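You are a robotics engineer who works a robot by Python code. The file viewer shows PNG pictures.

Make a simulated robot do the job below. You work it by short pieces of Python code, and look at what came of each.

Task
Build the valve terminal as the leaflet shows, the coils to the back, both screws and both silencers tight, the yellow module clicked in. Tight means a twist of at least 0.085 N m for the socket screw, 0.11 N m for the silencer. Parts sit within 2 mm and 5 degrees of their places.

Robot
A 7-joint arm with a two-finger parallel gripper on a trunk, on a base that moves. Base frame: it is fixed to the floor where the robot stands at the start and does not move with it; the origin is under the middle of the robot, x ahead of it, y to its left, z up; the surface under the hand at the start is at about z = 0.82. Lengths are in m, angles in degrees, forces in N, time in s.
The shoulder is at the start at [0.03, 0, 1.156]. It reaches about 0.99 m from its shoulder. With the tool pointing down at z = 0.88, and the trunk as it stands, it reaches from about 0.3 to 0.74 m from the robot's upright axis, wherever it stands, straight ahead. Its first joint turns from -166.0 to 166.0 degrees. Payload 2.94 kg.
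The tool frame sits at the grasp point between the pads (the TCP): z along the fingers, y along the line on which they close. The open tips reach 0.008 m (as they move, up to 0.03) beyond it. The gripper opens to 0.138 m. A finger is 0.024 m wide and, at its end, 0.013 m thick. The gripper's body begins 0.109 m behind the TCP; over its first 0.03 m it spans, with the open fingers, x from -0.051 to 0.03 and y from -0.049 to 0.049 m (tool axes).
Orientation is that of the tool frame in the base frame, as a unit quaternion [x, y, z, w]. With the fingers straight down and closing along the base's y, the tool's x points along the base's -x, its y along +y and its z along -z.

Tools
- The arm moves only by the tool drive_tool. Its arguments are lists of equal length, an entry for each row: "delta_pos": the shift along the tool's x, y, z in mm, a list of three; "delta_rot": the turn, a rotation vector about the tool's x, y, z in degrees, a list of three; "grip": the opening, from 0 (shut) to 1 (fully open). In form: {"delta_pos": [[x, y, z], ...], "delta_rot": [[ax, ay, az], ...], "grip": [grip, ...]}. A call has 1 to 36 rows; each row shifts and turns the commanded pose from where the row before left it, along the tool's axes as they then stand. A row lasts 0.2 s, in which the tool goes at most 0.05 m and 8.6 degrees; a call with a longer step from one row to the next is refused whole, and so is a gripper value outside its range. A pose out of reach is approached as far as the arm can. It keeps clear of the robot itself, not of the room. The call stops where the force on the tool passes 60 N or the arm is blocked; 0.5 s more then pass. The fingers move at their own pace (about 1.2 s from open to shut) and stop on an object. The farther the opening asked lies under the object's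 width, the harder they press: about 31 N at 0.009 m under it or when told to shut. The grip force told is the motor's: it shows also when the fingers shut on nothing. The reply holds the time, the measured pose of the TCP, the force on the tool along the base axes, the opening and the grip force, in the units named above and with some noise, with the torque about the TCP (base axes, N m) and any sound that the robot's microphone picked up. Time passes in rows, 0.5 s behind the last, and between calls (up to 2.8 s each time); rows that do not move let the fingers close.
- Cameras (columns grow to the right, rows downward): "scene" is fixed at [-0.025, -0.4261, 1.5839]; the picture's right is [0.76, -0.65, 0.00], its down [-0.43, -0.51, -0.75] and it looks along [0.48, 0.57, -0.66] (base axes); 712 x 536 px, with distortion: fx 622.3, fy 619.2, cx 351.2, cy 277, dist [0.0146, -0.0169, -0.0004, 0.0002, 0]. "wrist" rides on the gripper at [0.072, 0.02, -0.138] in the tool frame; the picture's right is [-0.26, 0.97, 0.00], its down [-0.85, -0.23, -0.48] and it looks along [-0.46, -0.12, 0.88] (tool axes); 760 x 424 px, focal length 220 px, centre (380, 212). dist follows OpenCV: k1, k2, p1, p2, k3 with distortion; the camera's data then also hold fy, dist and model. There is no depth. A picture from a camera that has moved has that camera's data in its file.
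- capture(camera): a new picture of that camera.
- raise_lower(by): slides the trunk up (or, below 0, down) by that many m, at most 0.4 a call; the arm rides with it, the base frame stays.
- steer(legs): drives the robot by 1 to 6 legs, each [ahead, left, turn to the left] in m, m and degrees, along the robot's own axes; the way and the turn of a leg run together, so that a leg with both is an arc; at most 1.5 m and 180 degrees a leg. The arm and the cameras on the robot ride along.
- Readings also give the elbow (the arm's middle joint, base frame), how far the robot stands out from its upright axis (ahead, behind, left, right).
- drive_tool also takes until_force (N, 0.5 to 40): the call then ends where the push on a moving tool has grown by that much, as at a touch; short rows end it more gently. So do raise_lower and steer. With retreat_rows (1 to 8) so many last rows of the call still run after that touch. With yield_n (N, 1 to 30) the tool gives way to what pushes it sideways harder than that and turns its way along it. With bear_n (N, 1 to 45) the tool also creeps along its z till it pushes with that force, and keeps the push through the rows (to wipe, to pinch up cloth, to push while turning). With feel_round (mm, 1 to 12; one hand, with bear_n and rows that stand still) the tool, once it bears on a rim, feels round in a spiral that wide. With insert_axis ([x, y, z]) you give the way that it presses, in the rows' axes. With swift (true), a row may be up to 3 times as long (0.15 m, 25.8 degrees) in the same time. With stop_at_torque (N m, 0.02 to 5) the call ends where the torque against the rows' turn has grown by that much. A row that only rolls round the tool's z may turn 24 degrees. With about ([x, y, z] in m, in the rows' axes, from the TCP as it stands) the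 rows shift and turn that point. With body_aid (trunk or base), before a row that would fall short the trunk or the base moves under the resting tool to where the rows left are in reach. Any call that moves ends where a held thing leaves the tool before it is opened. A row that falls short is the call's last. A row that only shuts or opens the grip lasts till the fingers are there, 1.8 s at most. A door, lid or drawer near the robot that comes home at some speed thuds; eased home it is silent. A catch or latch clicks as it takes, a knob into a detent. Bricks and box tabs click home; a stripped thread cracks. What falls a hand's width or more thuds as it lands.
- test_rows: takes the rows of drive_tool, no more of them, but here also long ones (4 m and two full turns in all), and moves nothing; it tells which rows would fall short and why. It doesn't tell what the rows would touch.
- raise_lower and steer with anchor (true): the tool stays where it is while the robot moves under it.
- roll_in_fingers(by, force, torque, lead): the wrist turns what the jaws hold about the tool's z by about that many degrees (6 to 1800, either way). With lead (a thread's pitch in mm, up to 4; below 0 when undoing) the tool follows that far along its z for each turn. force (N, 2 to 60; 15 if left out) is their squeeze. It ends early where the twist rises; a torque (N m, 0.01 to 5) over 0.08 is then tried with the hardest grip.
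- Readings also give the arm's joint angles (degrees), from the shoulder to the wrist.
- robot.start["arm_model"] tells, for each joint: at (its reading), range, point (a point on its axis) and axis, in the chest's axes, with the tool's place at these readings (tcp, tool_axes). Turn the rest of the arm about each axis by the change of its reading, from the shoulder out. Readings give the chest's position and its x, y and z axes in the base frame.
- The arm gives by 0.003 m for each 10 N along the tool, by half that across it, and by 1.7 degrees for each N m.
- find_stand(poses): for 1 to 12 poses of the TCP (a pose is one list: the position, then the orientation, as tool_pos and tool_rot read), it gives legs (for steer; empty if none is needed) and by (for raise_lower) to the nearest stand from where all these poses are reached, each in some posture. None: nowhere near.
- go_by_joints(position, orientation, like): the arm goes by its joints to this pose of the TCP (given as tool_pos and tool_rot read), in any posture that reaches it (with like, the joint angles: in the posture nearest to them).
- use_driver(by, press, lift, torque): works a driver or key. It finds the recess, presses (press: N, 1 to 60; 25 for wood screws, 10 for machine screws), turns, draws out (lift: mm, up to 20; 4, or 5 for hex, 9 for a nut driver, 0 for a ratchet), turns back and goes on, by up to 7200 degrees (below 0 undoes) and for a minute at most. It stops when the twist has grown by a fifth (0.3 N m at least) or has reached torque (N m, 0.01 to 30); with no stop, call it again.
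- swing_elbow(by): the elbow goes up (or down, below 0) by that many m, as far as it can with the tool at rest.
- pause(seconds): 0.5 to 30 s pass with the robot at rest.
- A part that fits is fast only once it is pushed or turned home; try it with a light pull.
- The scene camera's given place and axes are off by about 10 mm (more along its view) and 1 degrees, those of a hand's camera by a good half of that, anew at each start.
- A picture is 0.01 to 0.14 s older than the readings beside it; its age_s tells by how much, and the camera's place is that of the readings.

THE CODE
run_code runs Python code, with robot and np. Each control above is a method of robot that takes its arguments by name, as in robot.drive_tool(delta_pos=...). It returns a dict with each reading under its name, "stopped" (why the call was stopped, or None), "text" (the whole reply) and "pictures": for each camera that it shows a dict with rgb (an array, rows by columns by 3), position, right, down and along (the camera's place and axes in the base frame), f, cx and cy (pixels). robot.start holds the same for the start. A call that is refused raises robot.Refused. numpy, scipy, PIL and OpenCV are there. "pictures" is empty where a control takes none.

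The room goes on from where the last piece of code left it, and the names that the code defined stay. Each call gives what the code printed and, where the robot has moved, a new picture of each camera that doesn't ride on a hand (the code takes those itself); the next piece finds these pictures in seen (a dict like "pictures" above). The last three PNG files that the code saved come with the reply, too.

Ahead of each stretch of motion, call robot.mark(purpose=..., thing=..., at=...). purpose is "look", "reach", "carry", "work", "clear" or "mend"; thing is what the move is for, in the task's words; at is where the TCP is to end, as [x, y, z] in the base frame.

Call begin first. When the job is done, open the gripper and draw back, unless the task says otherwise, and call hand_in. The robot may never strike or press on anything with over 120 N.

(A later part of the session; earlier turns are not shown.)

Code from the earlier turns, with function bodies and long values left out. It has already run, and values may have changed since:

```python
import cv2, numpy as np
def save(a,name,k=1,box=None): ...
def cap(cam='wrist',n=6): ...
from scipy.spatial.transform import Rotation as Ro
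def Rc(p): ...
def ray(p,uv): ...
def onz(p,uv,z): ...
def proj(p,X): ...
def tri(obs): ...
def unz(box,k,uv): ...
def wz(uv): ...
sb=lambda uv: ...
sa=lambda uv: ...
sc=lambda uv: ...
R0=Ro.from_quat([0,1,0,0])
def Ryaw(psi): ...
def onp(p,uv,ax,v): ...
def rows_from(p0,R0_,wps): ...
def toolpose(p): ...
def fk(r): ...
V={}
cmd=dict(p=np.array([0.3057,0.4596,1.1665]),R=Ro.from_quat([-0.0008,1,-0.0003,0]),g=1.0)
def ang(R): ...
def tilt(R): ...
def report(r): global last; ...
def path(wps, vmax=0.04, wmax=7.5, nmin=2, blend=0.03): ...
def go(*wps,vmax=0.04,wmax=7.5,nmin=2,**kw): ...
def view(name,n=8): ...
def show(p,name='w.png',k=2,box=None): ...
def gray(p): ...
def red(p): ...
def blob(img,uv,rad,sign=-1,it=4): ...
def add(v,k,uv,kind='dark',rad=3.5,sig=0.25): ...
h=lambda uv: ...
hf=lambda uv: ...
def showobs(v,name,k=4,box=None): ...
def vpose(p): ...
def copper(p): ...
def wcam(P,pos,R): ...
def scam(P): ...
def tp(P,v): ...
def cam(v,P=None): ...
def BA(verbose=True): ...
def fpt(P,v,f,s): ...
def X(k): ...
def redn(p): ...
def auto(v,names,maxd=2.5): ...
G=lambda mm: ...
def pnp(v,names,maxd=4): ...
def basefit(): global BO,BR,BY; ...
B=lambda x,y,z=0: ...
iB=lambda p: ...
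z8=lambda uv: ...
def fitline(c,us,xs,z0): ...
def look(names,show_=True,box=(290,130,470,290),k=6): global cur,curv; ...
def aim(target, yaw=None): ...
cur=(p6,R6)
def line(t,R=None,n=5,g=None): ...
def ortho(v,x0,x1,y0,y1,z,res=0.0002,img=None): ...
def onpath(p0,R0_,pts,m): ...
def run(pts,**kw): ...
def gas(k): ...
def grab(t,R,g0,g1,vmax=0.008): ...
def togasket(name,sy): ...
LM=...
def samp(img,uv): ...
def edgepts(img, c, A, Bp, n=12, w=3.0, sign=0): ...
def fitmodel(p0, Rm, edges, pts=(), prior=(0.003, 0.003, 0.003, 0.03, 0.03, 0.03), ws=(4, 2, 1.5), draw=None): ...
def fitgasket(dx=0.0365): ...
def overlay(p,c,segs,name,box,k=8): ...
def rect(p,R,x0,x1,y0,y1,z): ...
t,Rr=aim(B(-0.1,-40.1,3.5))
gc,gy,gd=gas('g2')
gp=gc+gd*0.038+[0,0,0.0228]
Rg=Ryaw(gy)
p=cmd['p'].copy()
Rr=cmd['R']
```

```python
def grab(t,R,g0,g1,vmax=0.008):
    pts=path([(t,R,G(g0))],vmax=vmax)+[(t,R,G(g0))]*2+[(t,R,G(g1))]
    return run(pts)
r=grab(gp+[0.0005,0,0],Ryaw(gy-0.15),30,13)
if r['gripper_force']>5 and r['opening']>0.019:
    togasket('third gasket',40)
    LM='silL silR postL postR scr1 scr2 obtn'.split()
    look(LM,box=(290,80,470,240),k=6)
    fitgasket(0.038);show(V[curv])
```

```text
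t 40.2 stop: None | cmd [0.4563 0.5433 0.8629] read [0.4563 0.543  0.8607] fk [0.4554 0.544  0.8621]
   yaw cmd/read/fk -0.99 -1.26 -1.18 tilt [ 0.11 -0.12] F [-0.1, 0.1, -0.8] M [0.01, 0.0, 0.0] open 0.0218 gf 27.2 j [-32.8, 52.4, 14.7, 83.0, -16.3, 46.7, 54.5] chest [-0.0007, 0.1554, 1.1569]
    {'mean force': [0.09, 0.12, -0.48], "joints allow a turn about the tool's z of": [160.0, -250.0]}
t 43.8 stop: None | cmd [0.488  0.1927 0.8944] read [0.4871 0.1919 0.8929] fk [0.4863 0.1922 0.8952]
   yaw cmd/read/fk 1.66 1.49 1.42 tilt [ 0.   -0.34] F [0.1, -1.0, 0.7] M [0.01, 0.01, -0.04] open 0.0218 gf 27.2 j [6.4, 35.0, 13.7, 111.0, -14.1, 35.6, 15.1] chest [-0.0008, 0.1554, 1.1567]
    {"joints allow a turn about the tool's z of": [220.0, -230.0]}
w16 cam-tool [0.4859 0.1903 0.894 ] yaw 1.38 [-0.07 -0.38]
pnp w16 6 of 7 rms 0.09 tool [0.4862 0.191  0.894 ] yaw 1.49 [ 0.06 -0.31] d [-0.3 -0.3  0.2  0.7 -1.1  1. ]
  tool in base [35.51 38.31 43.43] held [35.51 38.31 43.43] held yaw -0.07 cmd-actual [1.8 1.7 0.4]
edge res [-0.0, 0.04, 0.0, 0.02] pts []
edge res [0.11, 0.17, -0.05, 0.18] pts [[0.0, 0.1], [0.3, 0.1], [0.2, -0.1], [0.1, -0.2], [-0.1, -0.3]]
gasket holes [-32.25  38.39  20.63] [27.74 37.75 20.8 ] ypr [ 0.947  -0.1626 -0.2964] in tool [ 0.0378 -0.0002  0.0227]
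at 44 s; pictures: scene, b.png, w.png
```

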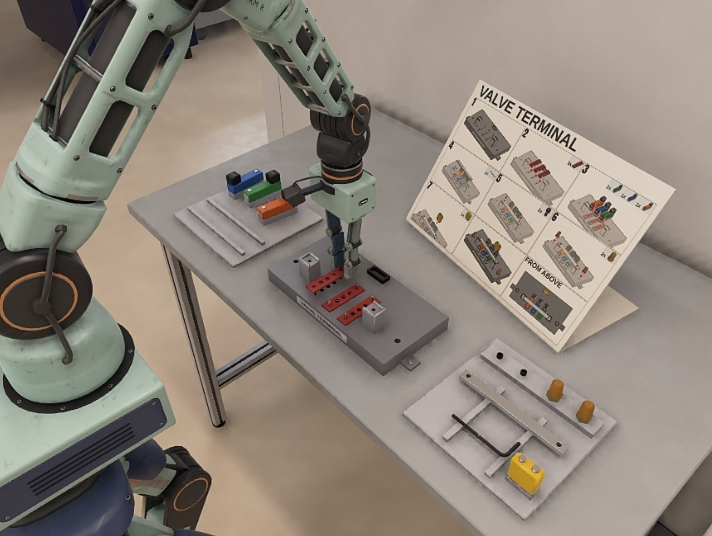

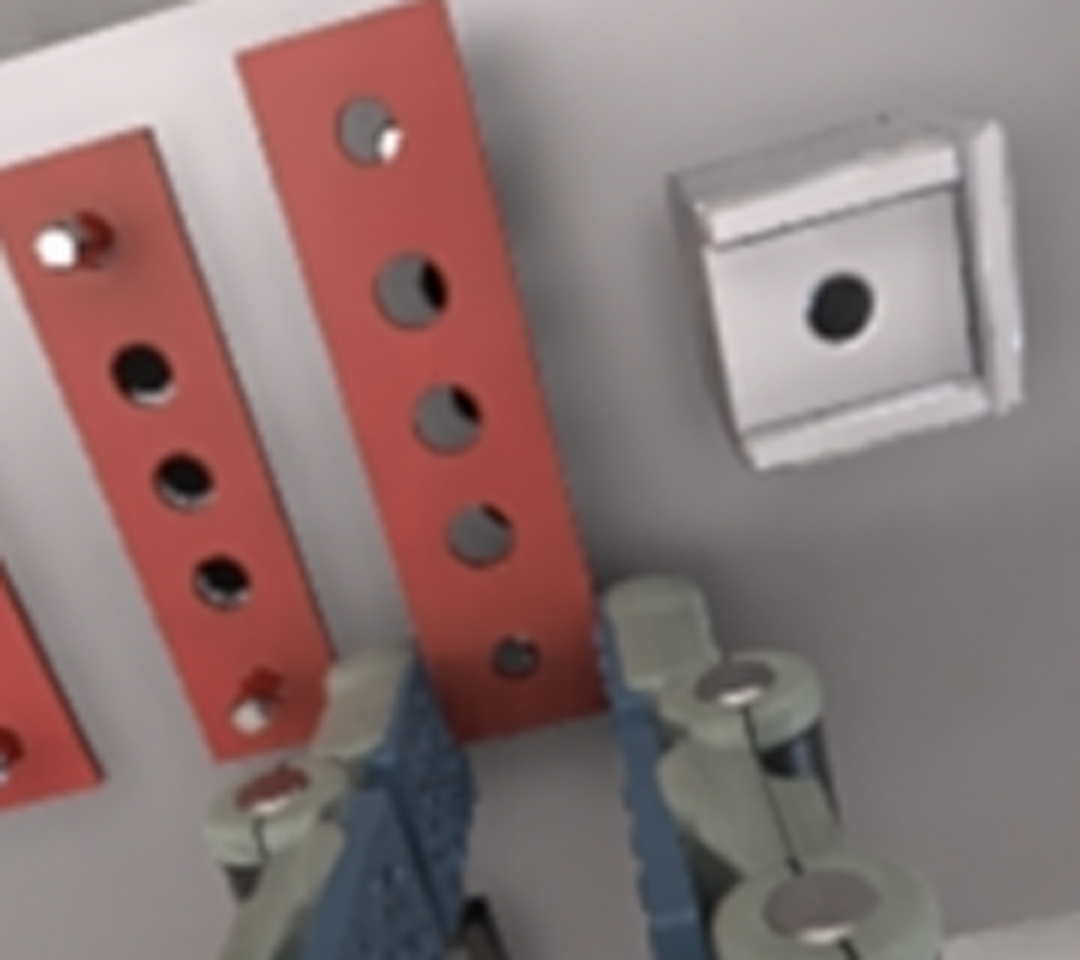

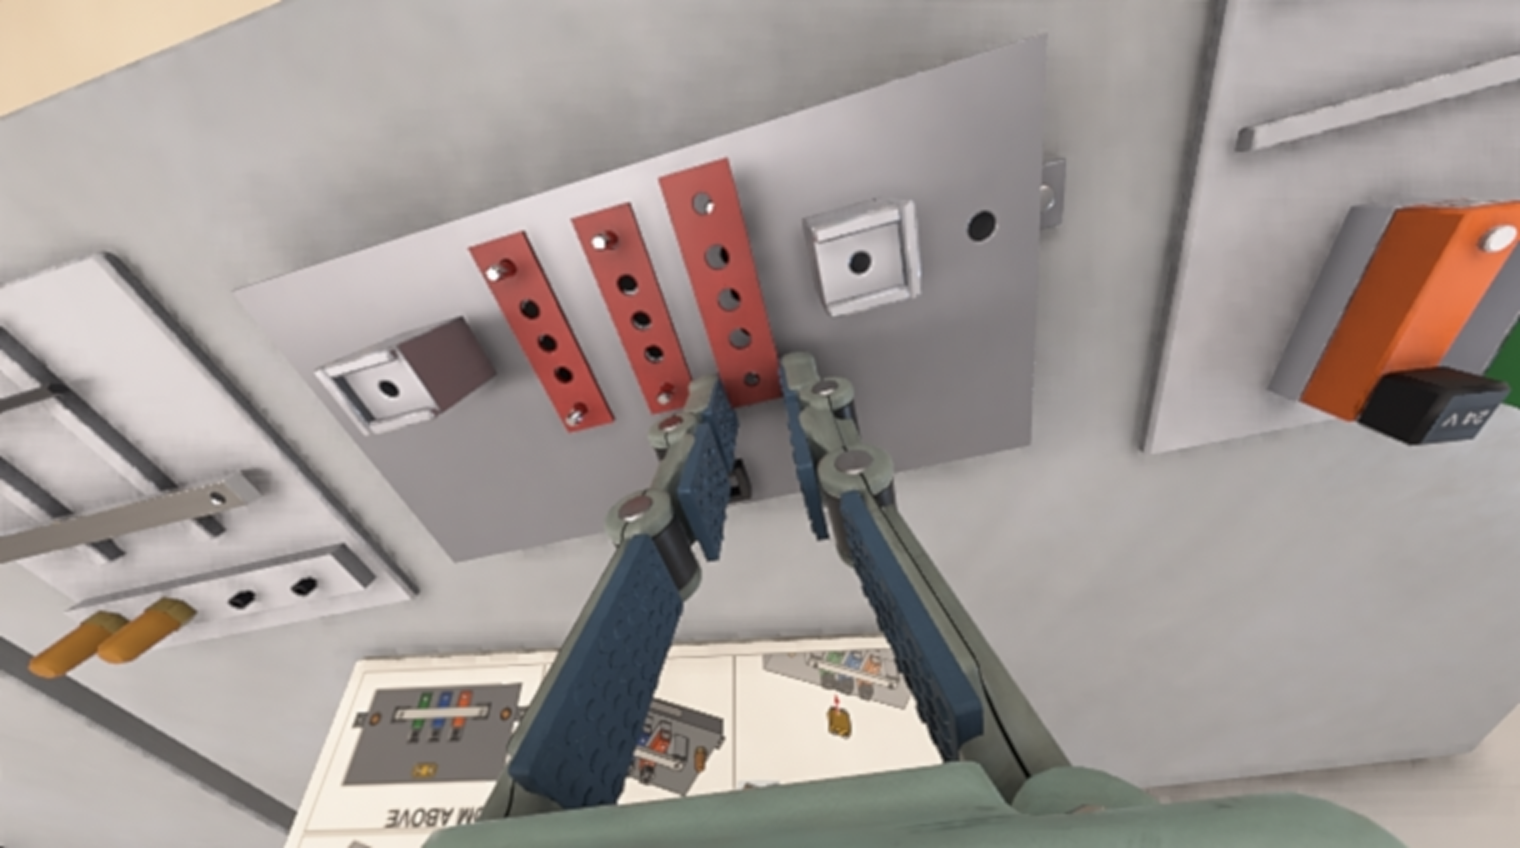

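```python
def aim2(target,yaw=None,steady=(0.0005,0.0005,0),w=0.25):
    t,R=aim(target,yaw);o=cmd['p']-cur[0]
    return t-o+(w*o+(1-w)*np.array(steady)),R
t,Rr=aim2(B(0,40.1,15.3),BY)
r=run(line(t,Rr,2)+[(t,Rr,cmd['g'])]*2)
look(LM,box=(290,80,470,240),k=6)
```

```text
t 44.6 stop: None | cmd [0.4892 0.1943 0.8887] read [0.488  0.1937 0.8898] fk [0.4873 0.1936 0.8904]
   yaw cmd/read/fk 2.27 2.06 1.93 tilt [ 0.01 -0.46] F [0.2, -1.5, 4.0] M [-0.04, 0.03, 0.03] open 0.0218 gf 27.3 j [6.1, 35.7, 13.6, 110.8, -14.5, 35.1, 15.1] chest [-0.0009, 0.1553, 1.1567]
    {'mean force': [0.08, -0.8, 4.29], "joints allow a turn about the tool's z of": [220.0, -230.0]}
w17 cam-tool [0.4874 0.1918 0.8888] yaw 1.94 [ 0.01 -0.38]
pnp w17 5 of 7 rms 0.04 tool [0.4869 0.1924 0.8893] yaw 1.97 [ 0.05 -0.41] d [-0.7 -0.5 -0.3 -0.1 -0.2 -0.2]
  tool in base [36.3  39.72 38.67] held [-1.47 39.12 15.97] held yaw -0.13 cmd-actual [ 2.3  1.9 -0.6]
at 45 s; pictures: scene, b.png
```

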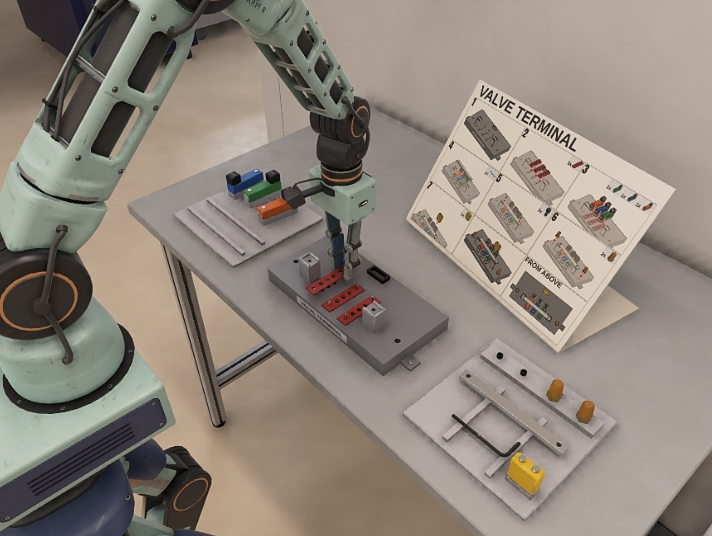

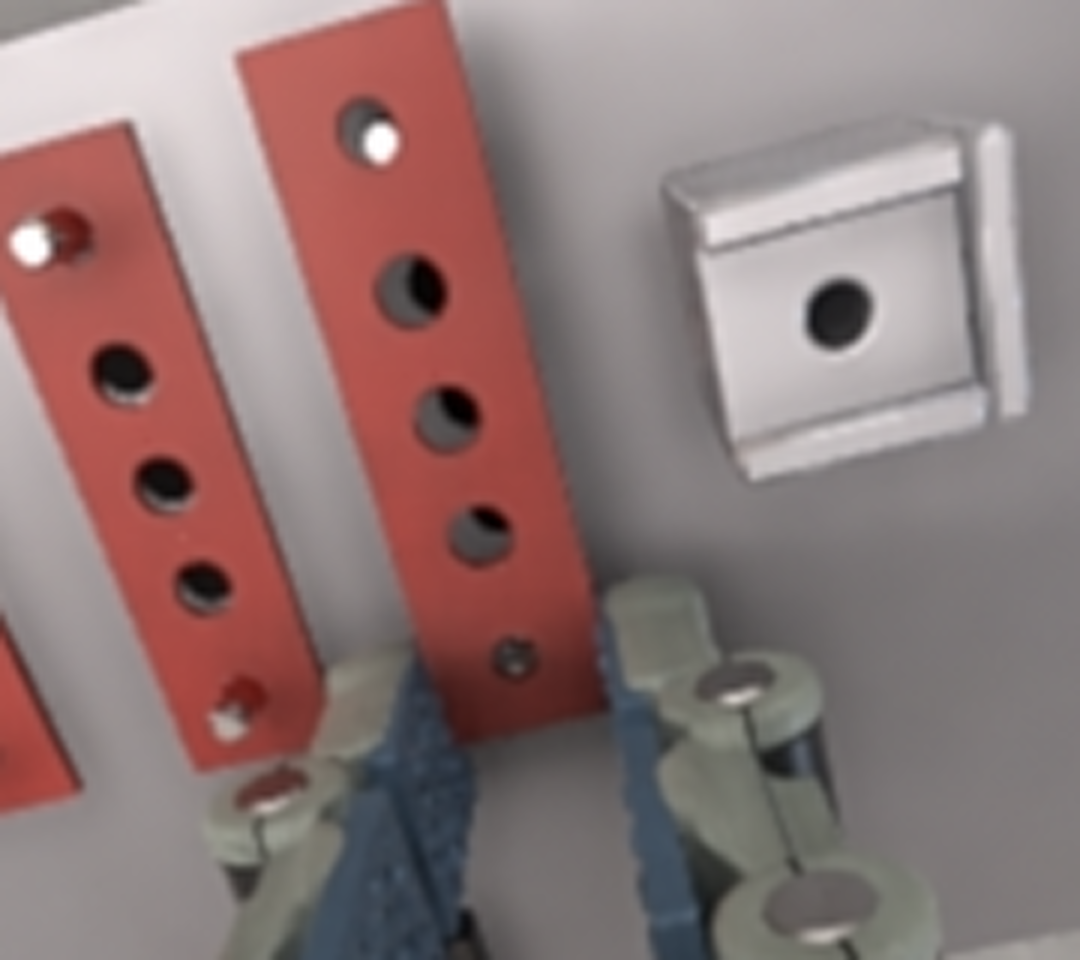

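```python
t=cmd['p']+BR.apply([0.0009,0.0005,0.0008])
r=run([(t,Rr,cmd['g'])]*2)
look(LM,box=(290,80,470,240),k=6)
```

```text
t 45.1 stop: None | cmd [0.4901 0.1948 0.8895] read [0.4887 0.1943 0.8896] fk [0.4883 0.1958 0.8889]
   yaw cmd/read/fk 2.27 1.95 2.01 tilt [ 0.   -0.23] F [-0.4, 0.4, -0.5] M [0.01, 0.04, -0.02] open 0.0218 gf 27.2 j [5.9, 36.0, 13.6, 110.5, -14.4, 35.2, 15.1] chest [-0.0005, 0.1555, 1.1566]
    {"joints allow a turn about the tool's z of": [220.0, -230.0]}
w18 cam-tool [0.4886 0.1936 0.8882] yaw 1.98 [-0.02 -0.33]
pnp w18 4 of 7 rms 0.03 tool [0.4885 0.194  0.8882] yaw 1.99 [-0.02 -0.31] d [-0.1 -0.3 -0.7 -0.3  0.   0.2]
  tool in base [37.86 41.23 37.6 ] held [ 0.07 40.66 14.94] held yaw -0.11 cmd-actual [1.6 0.8 1.3]
at 45 s; pictures: scene, b.png
```

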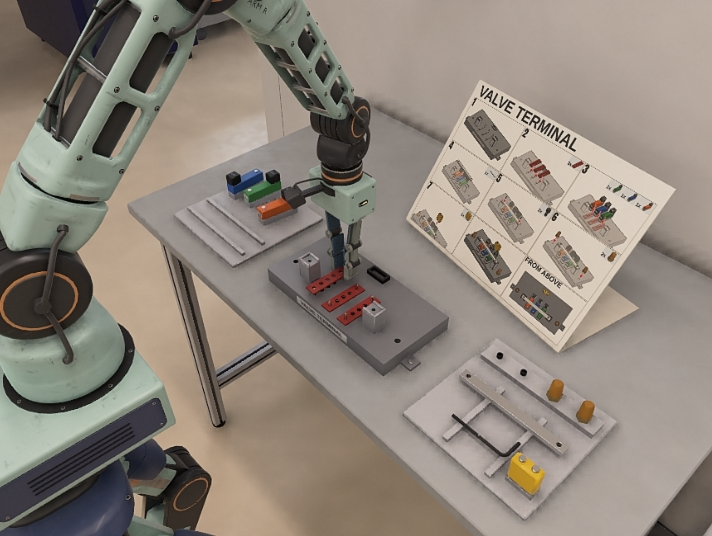

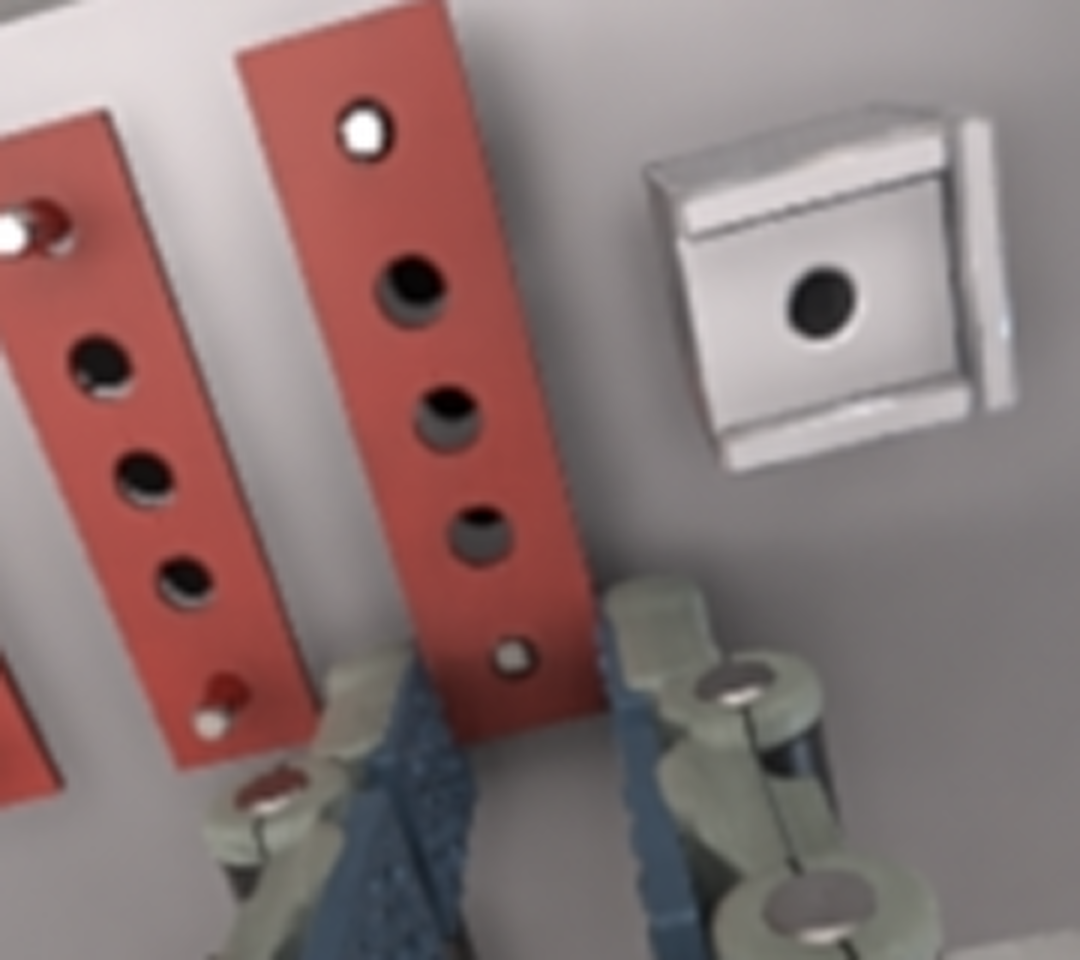

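```python
t=cmd['p']+BR.apply([0,-0.0004,-0.0088])
r=run(line(t,Rr,4),until_force=4)
look(LM,box=(290,80,470,240),k=5)
def boxsegs(p,R,x0,x1,y0,y1,z0,z1):
    a=rect(p,R,x0,x1,y0,y1,z0);b=rect(p,R,x0,x1,y0,y1,z1);return [a,b]+[[a[i],b[i]] for i in range(4)]
def valvesegs(p,R): return boxsegs(p,R,-40,40,-11,11,-34.5,0)+[rect(p,R,-40,40,-11,11,-21)]+[[p+R.apply([-.03,0,.002])]]
Rz=lambda a:Ro.from_euler('z',a,degrees=True)
VAL={'orange':(np.array([.5175,.4395,.8625]),Rz(-5)),'green':(np.array([.5294,.5088,.8625]),Rz(-2)),'blue':(np.array([.521,.5587,.8625]),Rz(185.5))}
overlay(V['w16'],cam('w16'),valvesegs(*VAL['orange']),'a.png',(620,85,760,235),8)
overlay(V['w4'],cam('w4'),sum([valvesegs(*VAL[k]) for k in VAL],[]),'c.png',(400,215,630,370),6)
```

```text
t 46.2 stop: None | cmd [0.4901 0.1944 0.8807] read [0.4899 0.1941 0.8789] fk [0.4896 0.1954 0.8811]
   yaw cmd/read/fk 2.27 1.95 2.01 tilt [ 0.12 -0.23] F [0.6, -0.7, -0.7] M [-0.05, 0.01, 0.08] open 0.0218 gf 27.9 j [5.6, 37.0, 13.2, 110.4, -14.8, 34.1, 15.4] chest [-0.0007, 0.1554, 1.1566]
    {"joints allow a turn about the tool's z of": [220.0, -230.0]}
w19 cam-tool [0.4894 0.1935 0.8801] yaw 1.96 [ 0.06 -0.36]
pnp w19 6 of 7 rms 0.04 tool [0.4889 0.1939 0.8798] yaw 1.98 [ 0.12 -0.34] d [-0.7 -0.2  0.  -0.6 -0.1  0.2]
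  tool in base [38.33 41.17 29.23] held [ 0.58 40.59  6.48] held yaw -0.12 cmd-actual [1.2 0.5 0.9]
at 46 s; pictures: scene, b.png, a.png, c.png
```

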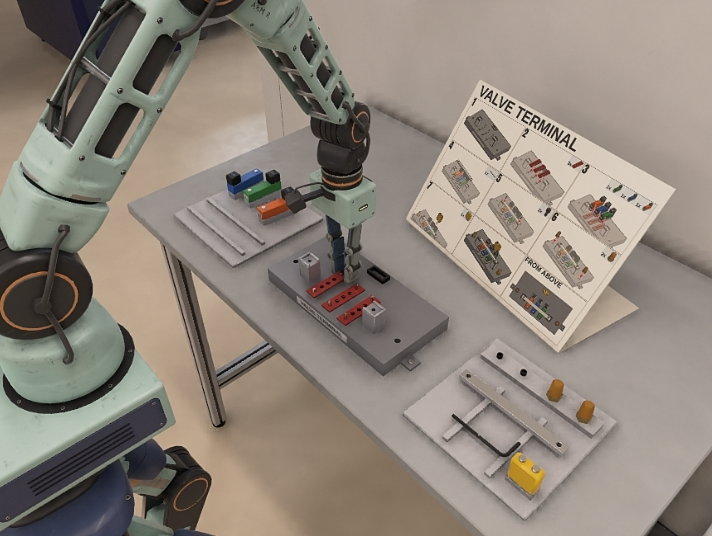

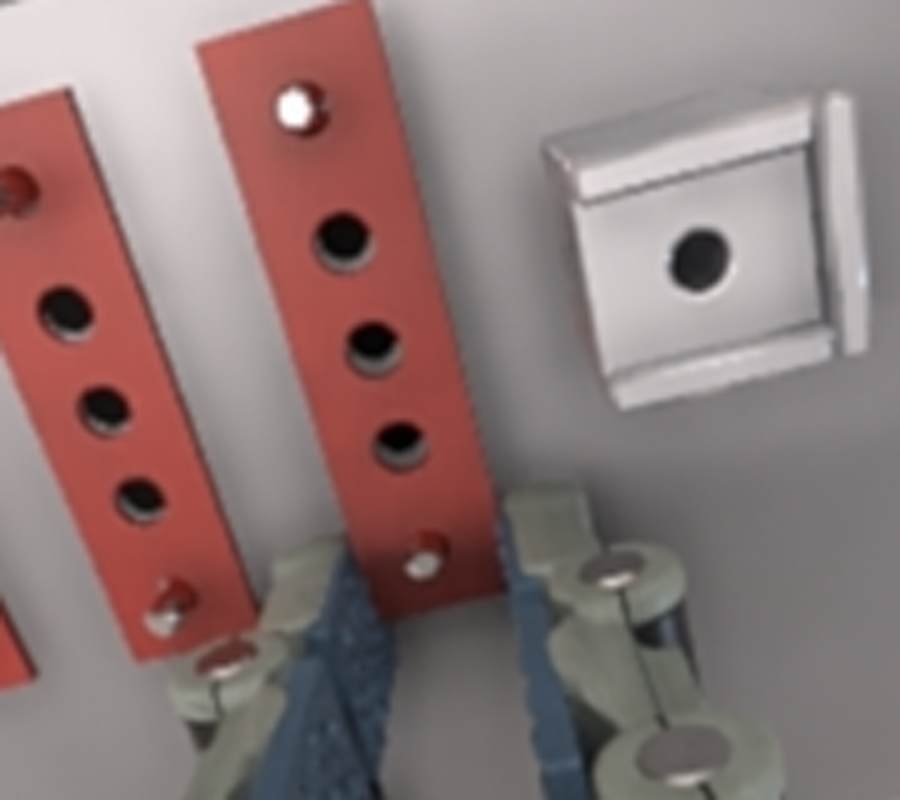

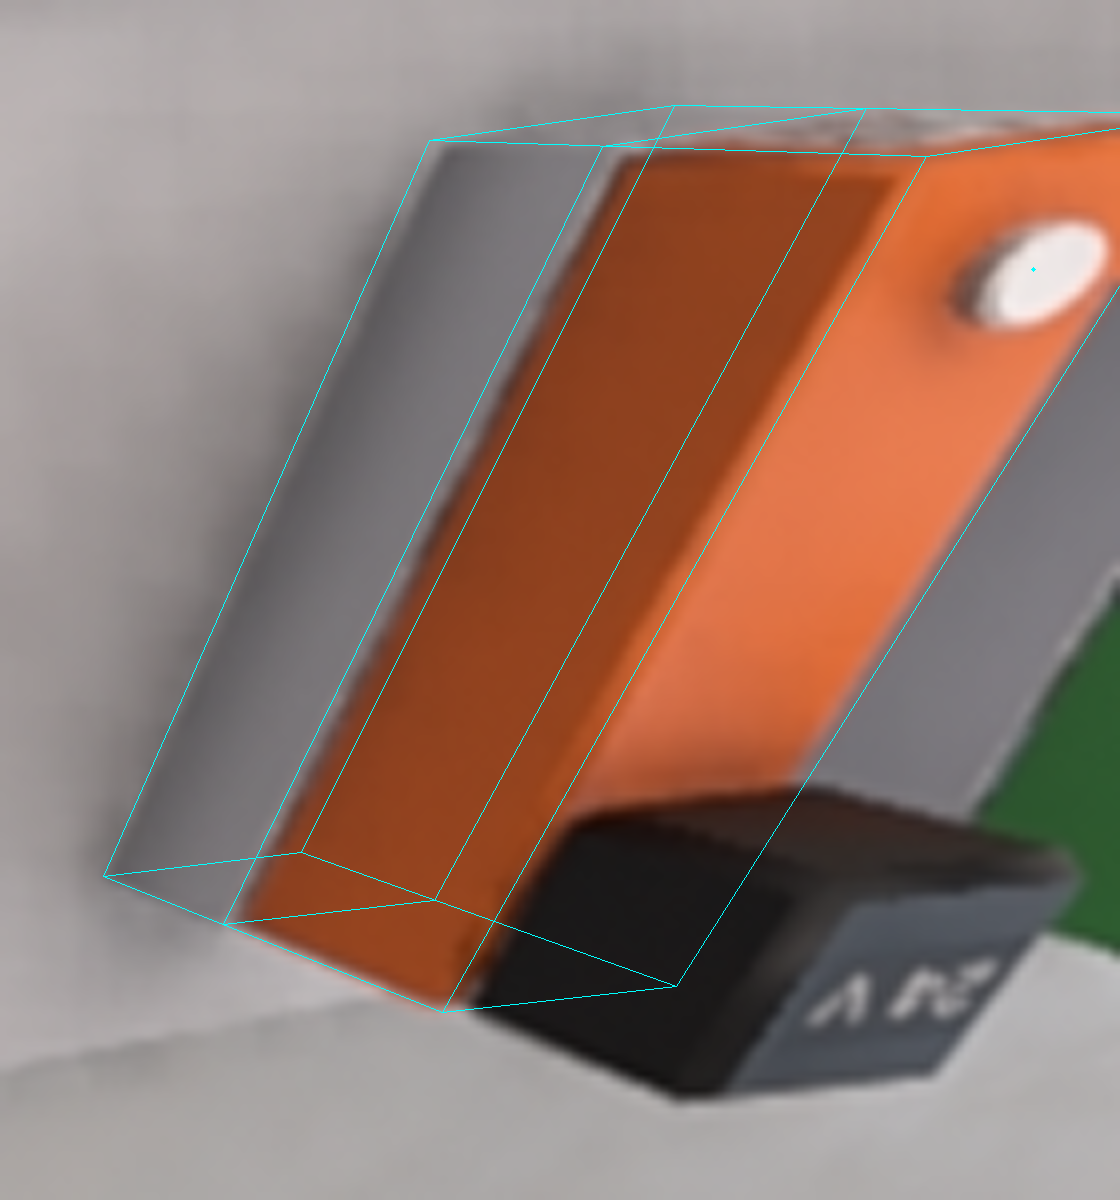

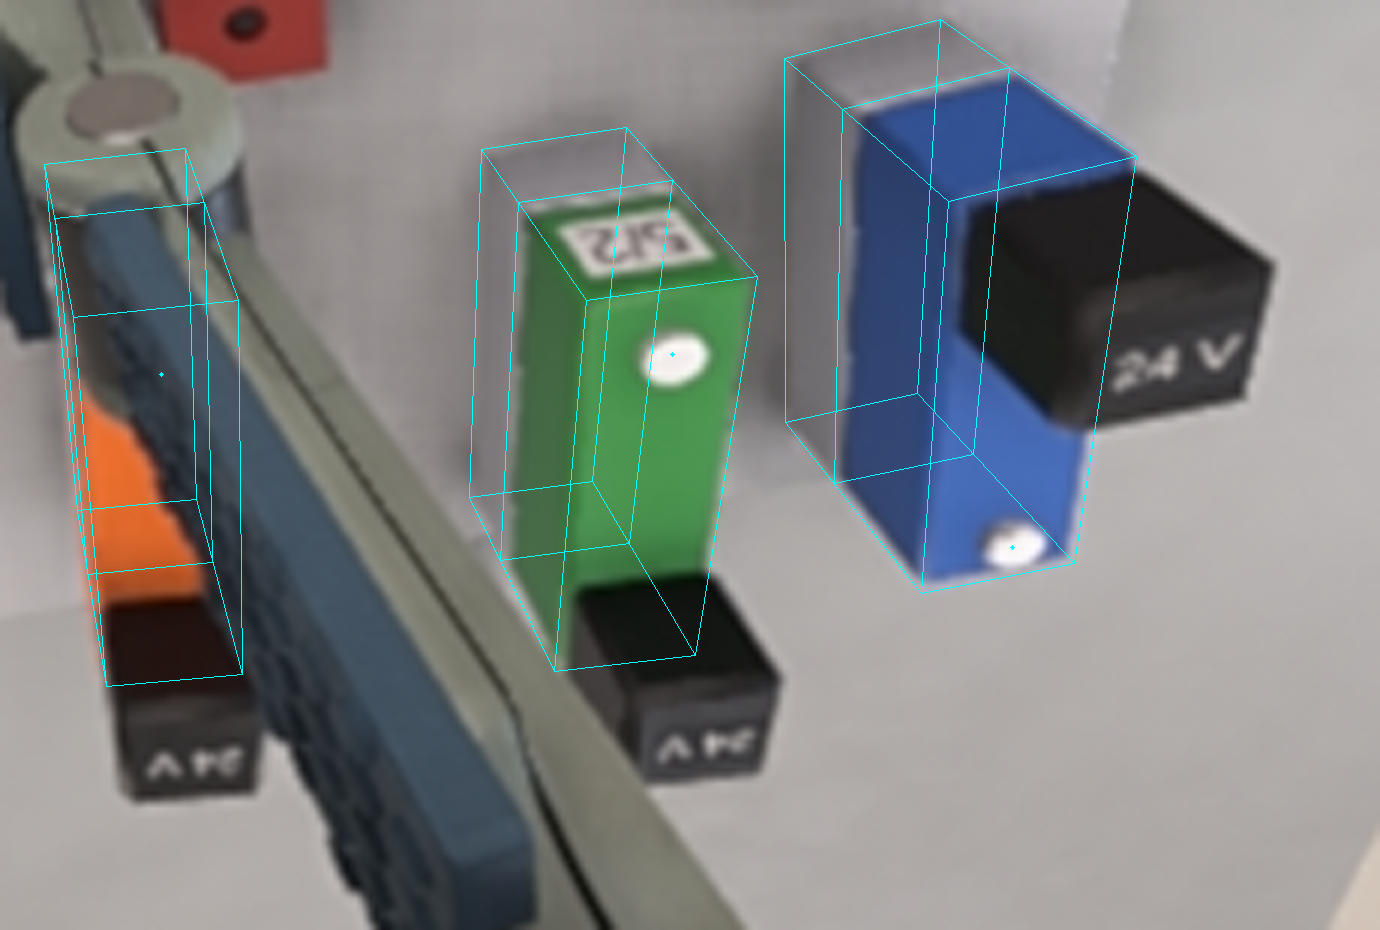

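```python
def vgrasp(k,flip=False):
    p,R=VAL[k];y=R.as_euler('ZYX',degrees=True)[0]
    if flip: y=(y+360)%360-180
    t=p+R.apply([0.002,0,0]);t[2]=0.8777;return t+[0.0007,0,0],Ryaw(y)
gp,Rg=vgrasp('orange')
p=cmd['p'].copy();Rr=cmd['R']
robot.mark(purpose='clear',thing='third gasket',at=(p+[0,0,0.001]).tolist())
r=run([(p+[0,0,0.0005],Rr,G(27))])
robot.mark(purpose='reach',thing='orange valve',at=gp.tolist())
held=dict(p=np.zeros(3),yaw=0)
pts=path([(p+[0,0,0.035],Rr,G(27)),(p+[0.002,0.025,0.065],Rr,G(31)),(gp+[-0.004,-0.045,0.065],Rg,G(36)),(gp+[-0.001,-0.003,0.04],Rg,G(36)),(gp+[0,0,0.008],Rg,G(36))],vmax=0.032)
r=run(pts+[(gp+[0,0,0.002],Rg,G(36)),(gp,Rg,G(36))])
look('gbtn obtn bbtn silL postL postR'.split())
overlay(V[curv],cam(curv),valvesegs(*VAL['orange']),'b.png',(290,130,470,310),6)
```

```text
t 46.8 stop: None | cmd [0.4901 0.1944 0.8812] read [0.49   0.1942 0.8789] fk [0.4888 0.1952 0.8805]
   yaw cmd/read/fk 2.27 2.52 2.48 tilt [ 0.01 -0.23] F [0.4, 0.0, 0.1] M [-0.01, 0.0, 0.01] open 0.027 gf 0.1 j [5.7, 37.1, 13.3, 110.4, -14.9, 34.2, 15.0] chest [-0.0007, 0.1554, 1.1567]
    {"joints allow a turn about the tool's z of": [220.0, -230.0]}
t 49.9 stop: None | cmd [0.5202 0.4393 0.8777] read [0.519  0.4387 0.8765] fk [0.5191 0.4398 0.8772]
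   yaw cmd/read/fk -5.00 -4.93 -5.03 tilt [ 0.11 -0.  ] F [-0.2, 0.3, 0.5] M [-0.01, 0.01, 0.02] open 0.037 gf 0.1 j [-21.2, 49.2, 13.3, 86.1, -14.2, 46.2, 45.0] chest [-0.0007, 0.1555, 1.1568]
    {"joints allow a turn about the tool's z of": [170.0, -250.0]}
w20 cam-tool [0.5175 0.4383 0.8768] yaw -4.90 [ 0.18 -0.2 ]
pnp w20 6 of 6 rms 0.42 tool [0.5187 0.439  0.8764] yaw -4.98 [ 0.23 -0.17] d [ 0.2  0.2 -0.4 -1.4 -0.9 -0.4]
  tool in base [ 74.74 285.32  25.75] held [ 74.74 285.32  25.75] held yaw -6.54 cmd-actual [1.5 0.3 1.3]
at 50 s; pictures: scene, b.png
```

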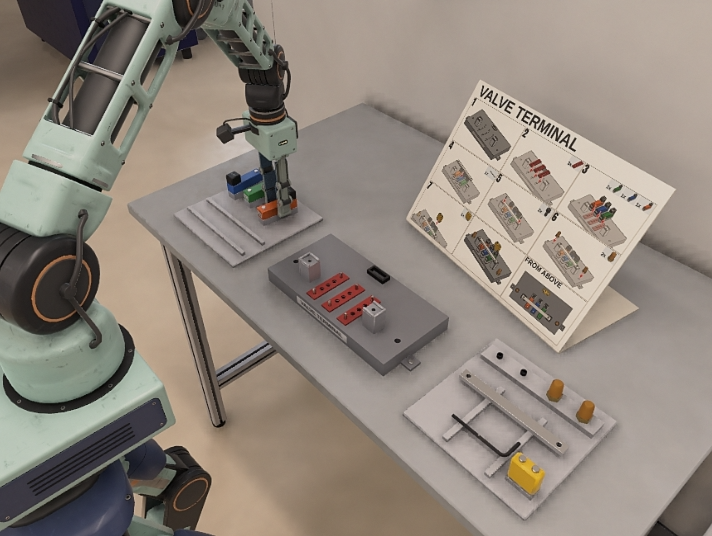

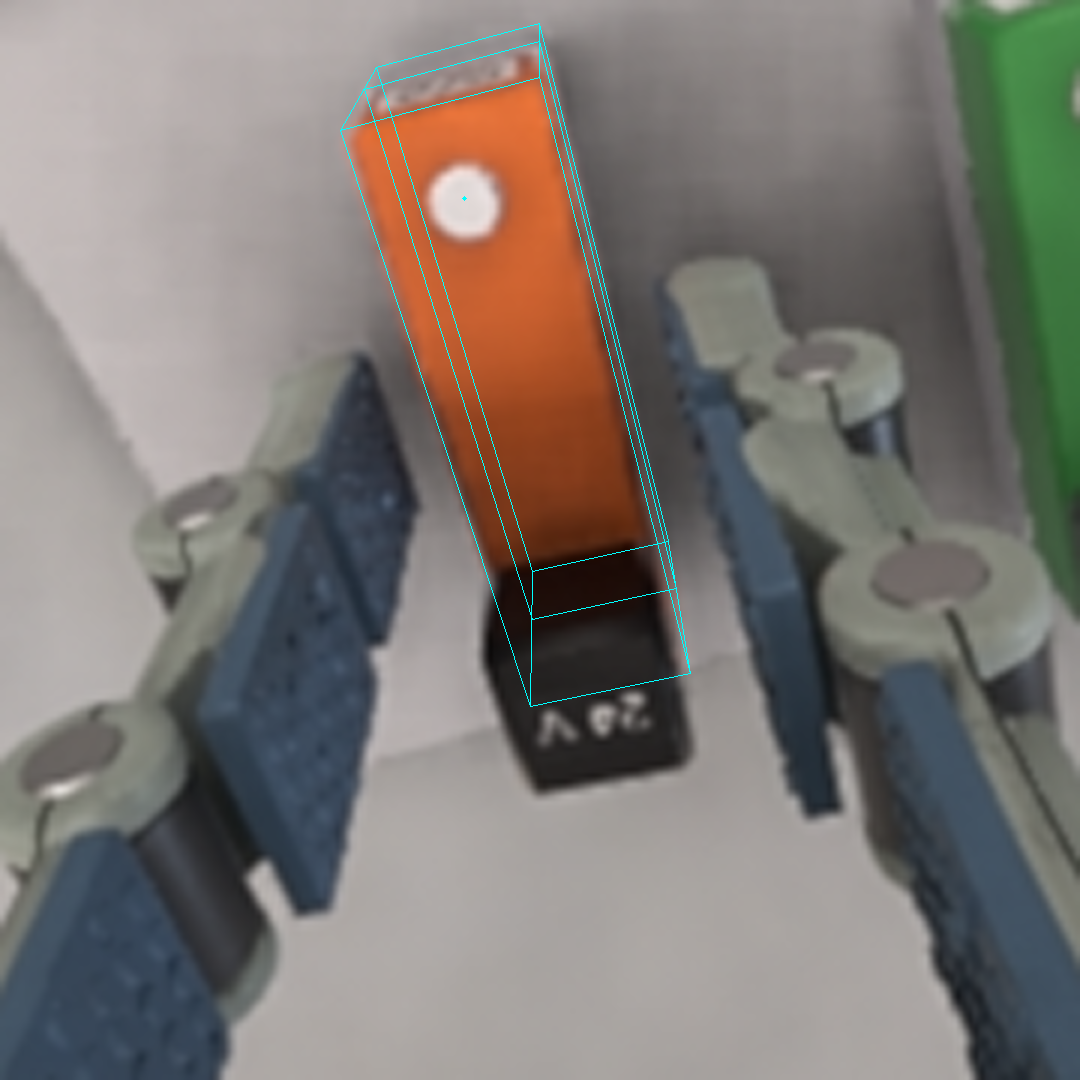

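```python
def tovalve(name,sy,psi=0):
    t=cmd['p'].copy();Rg=cmd['R'];g=cmd['g'];Rb=Ryaw(BY+0.2+psi)
    tt=B(2,sy,49+22)+[0.001,0.0005,0]
    robot.mark(purpose='carry',thing=name,at=(B(2,sy,51)).tolist())
    pts=path([(t+[0,0,0.045],Rg,g),(t+[-0.006,-0.025,0.088],Rg,g),([0.48,0.30,0.975],Rb,g),(tt+[0.002,0.022,0.048],Rb,g),(tt+[0,0.002,0.03],Rb,g),(tt,Rb,g)],vmax=0.03)
    return run(pts+[pts[-1]])
r=run([(cmd['p'],Rg,G(26)),(cmd['p'],Rg,G(12))])
zgr=r['tool_pos'][2]
if r['gripper_force']>5 and r['opening']>0.018:
    tovalve('orange valve',40)
    LM='silL silR postL postR scr1 scr2'.split()
    look(LM,False)
    p,R=cur;pv=p+R.apply([0.0015,0,zgr-0.862]);Rv=R*R0.inv()
    overlay(V[curv],cam(curv),valvesegs(pv,Rv),'b.png',(290,110,470,290),7)
    Sx=cap('scene',8);overlay(Sx,cam('s'),valvesegs(pv,Rv),'a.png',(280,225,390,325),10)
```

```text
t 50.9 stop: None | cmd [0.5202 0.4393 0.8777] read [0.5189 0.4388 0.8766] fk [0.5185 0.4404 0.8781]
   yaw cmd/read/fk -5.00 -4.93 -4.86 tilt [0.01 0.23] F [-0.9, 0.0, -0.3] M [-0.01, -0.06, -0.01] open 0.0222 gf 29.4 j [-20.9, 49.2, 13.6, 86.0, -13.9, 46.4, 44.5] chest [-0.0008, 0.1555, 1.1568]
    {'mean force': [-0.34, -0.12, -0.04], "joints allow a turn about the tool's z of": [170.0, -250.0]}
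t 54.3 stop: None | cmd [0.4536 0.1923 0.9216] read [0.4531 0.1933 0.92  ] fk [0.4524 0.1933 0.9206]
   yaw cmd/read/fk 1.76 1.72 1.69 tilt [-0.11 -0.23] F [-0.8, 0.1, -1.9] M [-0.02, 0.01, 0.02] open 0.0222 gf 29.3 j [7.1, 28.4, 14.5, 117.3, -12.0, 36.0, 13.9] chest [-0.0007, 0.1554, 1.1565]
    {"joints allow a turn about the tool's z of": [220.0, -230.0]}
w21 cam-tool [0.4539 0.1921 0.9201] yaw 1.71 [-0.29 -0.17]
pnp w21 5 of 6 rms 0.03 tool [0.4529 0.1923 0.9199] yaw 1.66 [-0.23 -0.24] d [-0.4 -0.6 -0.2 -0.6 -0.1 -0.7]
  tool in base [ 2.22 40.48 69.34] held [ 2.22 40.48 69.34] held yaw 0.10 cmd-actual [0.8 0.  1.7]
at 54 s; pictures: scene, b.png, a.png
```

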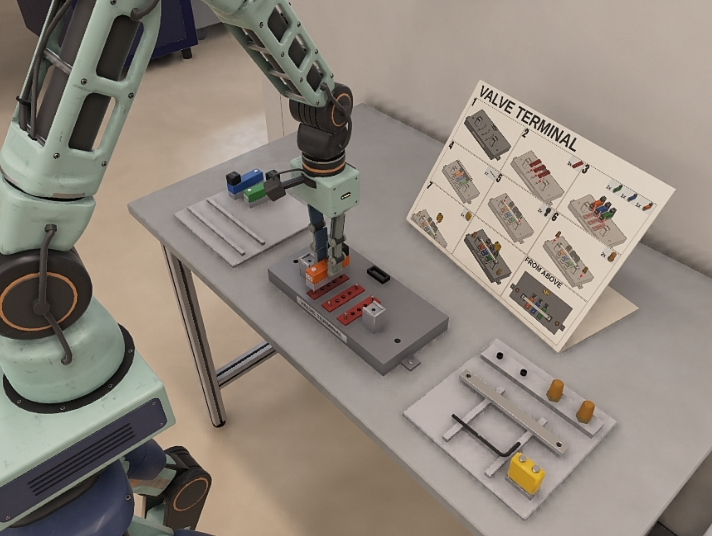

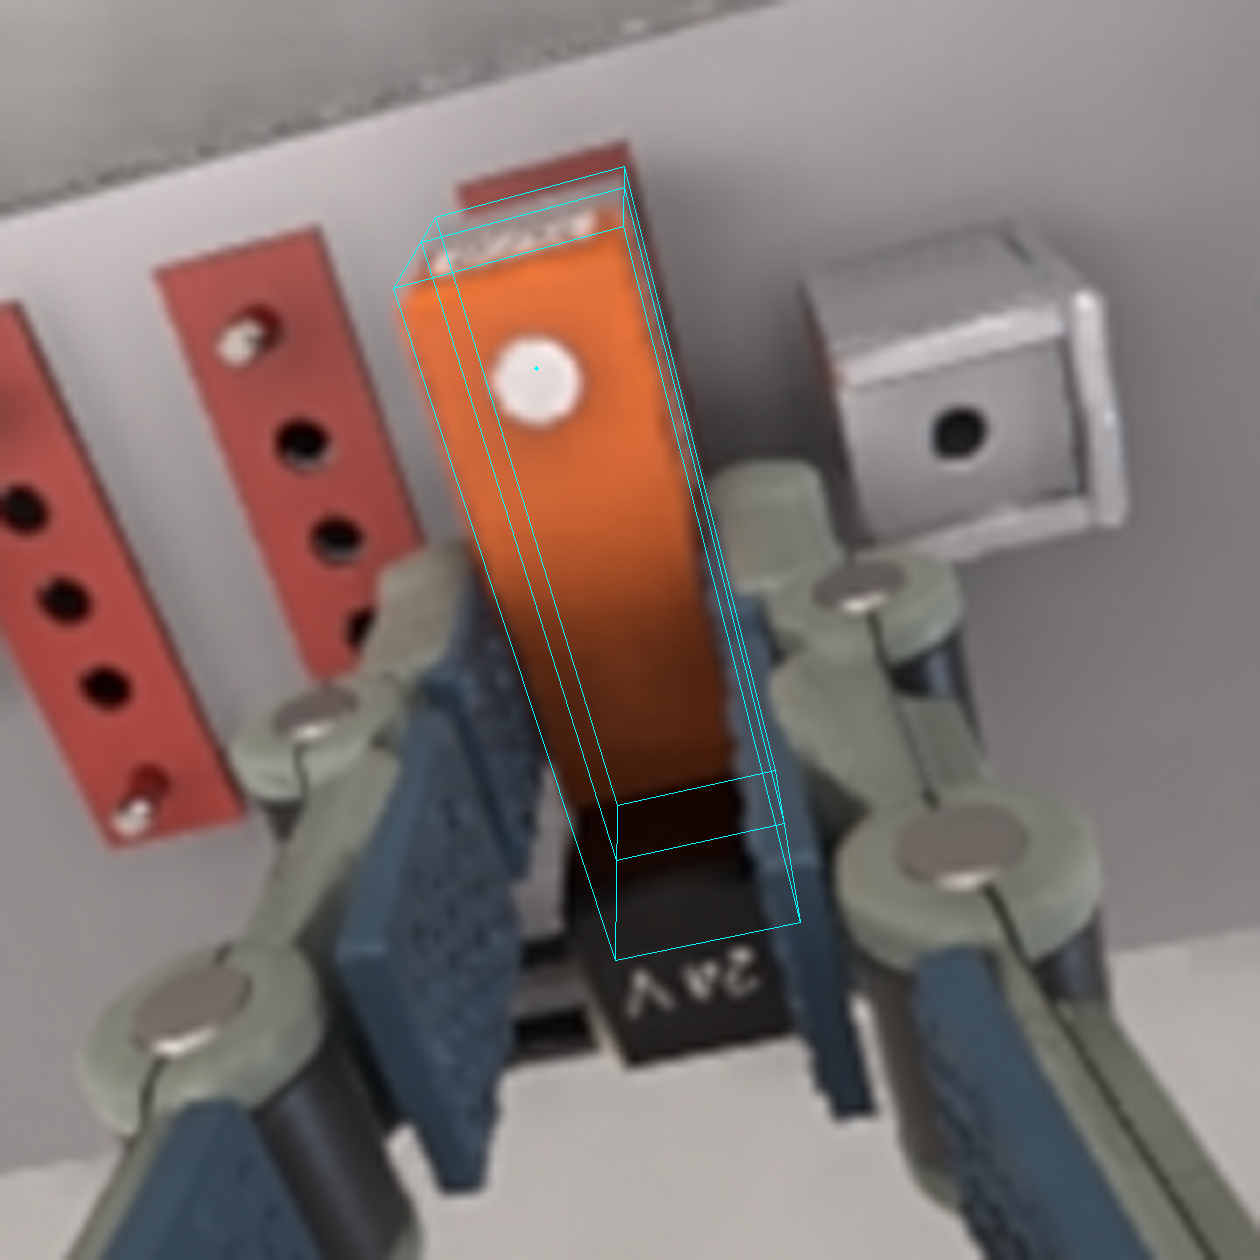

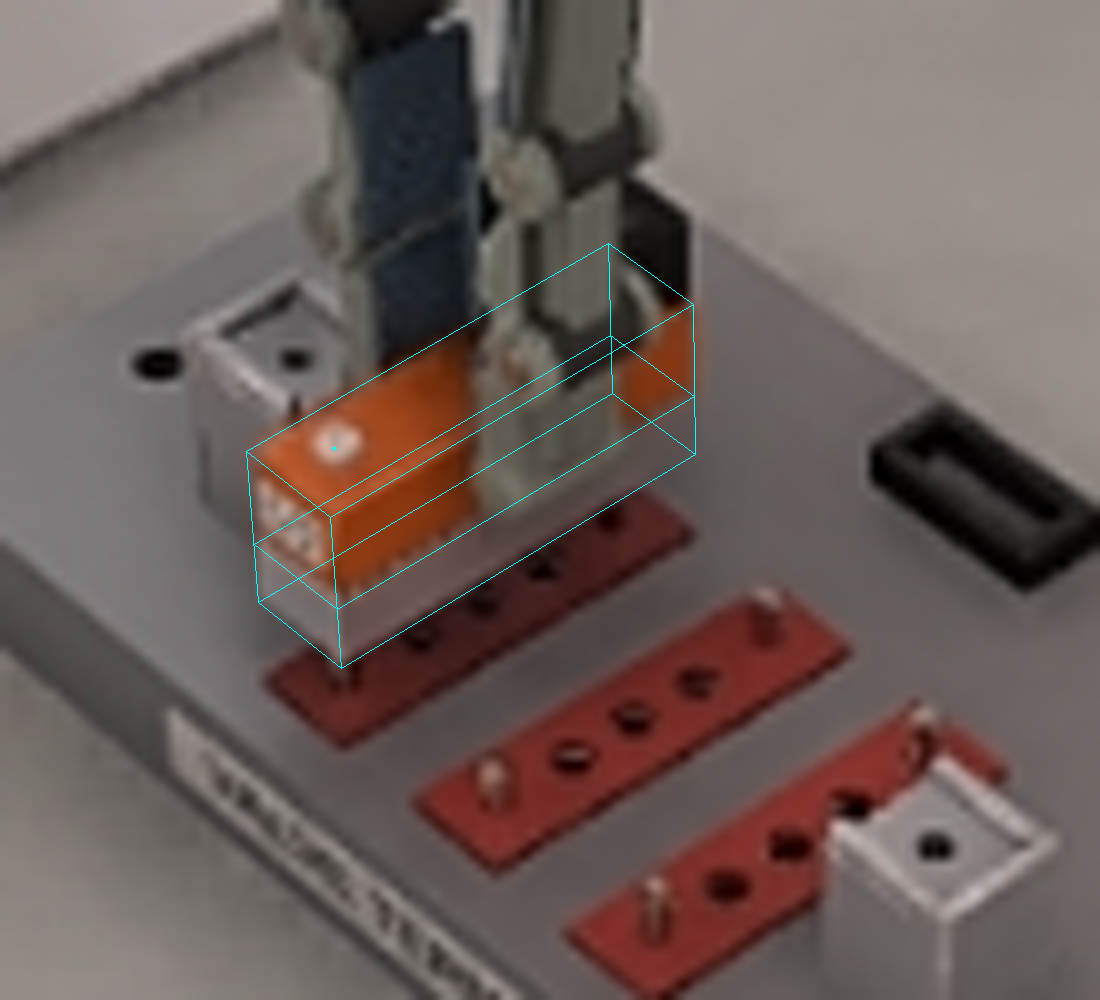

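```python
def edge_off(v,p,R,A,Bp,ax,w=2.5,img=None):
    c=cam(v);img=V[v]['rgb'] if img is None else img;A=np.array(A)/1000;Bp=np.array(Bp)/1000
    s,u,nr=edgepts(img,c,p+R.apply(A),p+R.apply(Bp),w=w);P=A+np.outer(s,Bp-A);d=np.zeros(3);d[ax]=0.001
    u0=proj(c,p+R.apply(P));u1=proj(c,p+R.apply(P+d));o=((u-u0)@nr)/((u1-u0)@nr)
    return (A[ax]*1000+o).round(1)
v=curv
print('front bottom',edge_off(v,pv,Rv,(-40,-6,-34),(-40,8,-34),0))
print('front grey/col',edge_off(v,pv,Rv,(-39,9,-20),(-39,10,-20),0,w=2))
print('side -y',edge_off(v,pv,Rv,(-36,-11,-0.5),(-16,-11,-0.5),1))
print('side +y',edge_off(v,pv,Rv,(-36,11,-1),(-16,11,-1),1,img=red(V[v])))
ub=blob(V[v]['rgb'].min(2),unz((290,110),7,(537,381)),10,+1)
print('btn',[(Rv.inv().apply(onz(cam(v),ub,pv[2]+z)-pv)*1000).round(2) for z in (0.002,0.003)])
p_,R_=VAL['orange'];p_=p_-[0,0,0.0005]
for vv in ('w16','w19','w6','w12'):
    try:
        ub=blob(V[vv]['rgb'].min(2),proj(cam(vv),X('obtn'))[0],12,+1)
        print(vv,'front',np.median(edge_off(vv,p_,R_,(-39.5,-11,-31),(-39.5,-11,-23),0)),np.median(edge_off(vv,p_,R_,(-39.5,-11,-17),(-39.5,-11,-12),0)),'back',np.median(edge_off(vv,p_,R_,(40,-11,-31),(40,-11,-23),0)),np.median(edge_off(vv,p_,R_,(40,-11,-17),(40,-11,-4),0)))
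    except Exception as e: print(e)
print('btn',R_.inv().apply(X('obtn')-p_)*1000)
u1=blob(V['w16']['rgb'].min(2),unz((620,85),8,(1043,272)),12,+1);u2=blob(V['w20']['rgb'].min(2),unz((290,130),6,(465,202)),10,+1)
print(R_.inv().apply(tri([(cam('w16'),u1),(cam('w20'),u2)])[0]-p_)*1000, edge_off('w20',p_,R_,(-39,9,-20),(-39,10,-20),0,w=2))
```

```text
front bottom [-39.3 -39.3 -39.2 -39.3 -39.3 -39.2 -39.3 -39.2 -39.3 -39.2 -39.3 -39.3]
front grey/col [-38.7 -38.7 -40.7 -40.7 -40.7 -40.7 -40.7 -40.7 -40.7 -40.7 -40.7 -40.7]
side -y [-11.5 -11.4 -11.4 -11.4 -11.4 -11.4 -11.4 -11.5 -11.4 -11.5 -11.6 -11.4]
side +y [10.8 10.9 10.9 10.9 11.  11.1 10.9 11.  10.8 10.9 10.9 11. ]
btn [array([-28.82,  -0.33,   1.88]), array([-29.08,  -0.2 ,   2.88])]
w16 front -40.25 -40.0 back 40.4 39.7
w19 front -39.8 -39.9 back 40.5 39.9
w6 front -40.8 -40.349999999999994 back 40.6 39.9
w12 front -39.5 -39.5 back 40.4 40.0
btn [-29.8908  -0.0174   3.4153]
[-29.7909   0.0463   3.2806] [-39.  -39.  -39.  -39.  -39.  -39.  -38.9 -38.9 -38.9 -38.8 -38.8 -38.8]
at 54 s; pictures: none, as the robot has not moved
```

```python
p,R=cur
held=dict(p=R.inv().apply(pv+Rv.apply([0.0008,-0.0002,-0.034])-p),yaw=0);print(held,iB(p+R.apply(held['p'])))
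t,Rr=aim2(B(0,40.1,17),BY,steady=(0.001,0.0005,0.0005),w=0.3)
r=run(line(t,Rr,2)+[(t,Rr,cmd['g'])]*2)
look(LM,box=(290,110,470,290),k=5)
```

```text
{'p': array([ 0.0007, -0.0002,  0.0486]), 'yaw': 0} [ 1.32 40.08 20.74]
t 55.3 stop: None | cmd [0.4525 0.1926 0.917 ] read [0.4516 0.1905 0.9161] fk [0.4512 0.1939 0.9161]
   yaw cmd/read/fk 1.66 1.60 1.59 tilt [-0.12  0.11] F [0.5, 0.1, -1.2] M [0.01, -0.02, -0.01] open 0.0222 gf 29.3 j [7.4, 28.7, 14.6, 117.9, -11.8, 34.8, 13.7] chest [-0.0006, 0.1555, 1.1565]
    {'mean force': [0.09, 0.09, -0.96], "joints allow a turn about the tool's z of": [220.0, -230.0]}
w22 cam-tool [0.4524 0.1923 0.9161] yaw 1.65 [-0.1   0.24]
pnp w22 5 of 6 rms 0.06 tool [0.4513 0.1921 0.9155] yaw 1.63 [-0.06  0.15] d [-0.6  0.3 -0.6 -0.8 -0.6  0.3]
  tool in base [ 0.63 40.41 64.85] held [-0.12 40.33 16.25] held yaw 0.07 cmd-actual [1.2 0.5 1.6]
at 55 s; pictures: scene, b.png
```

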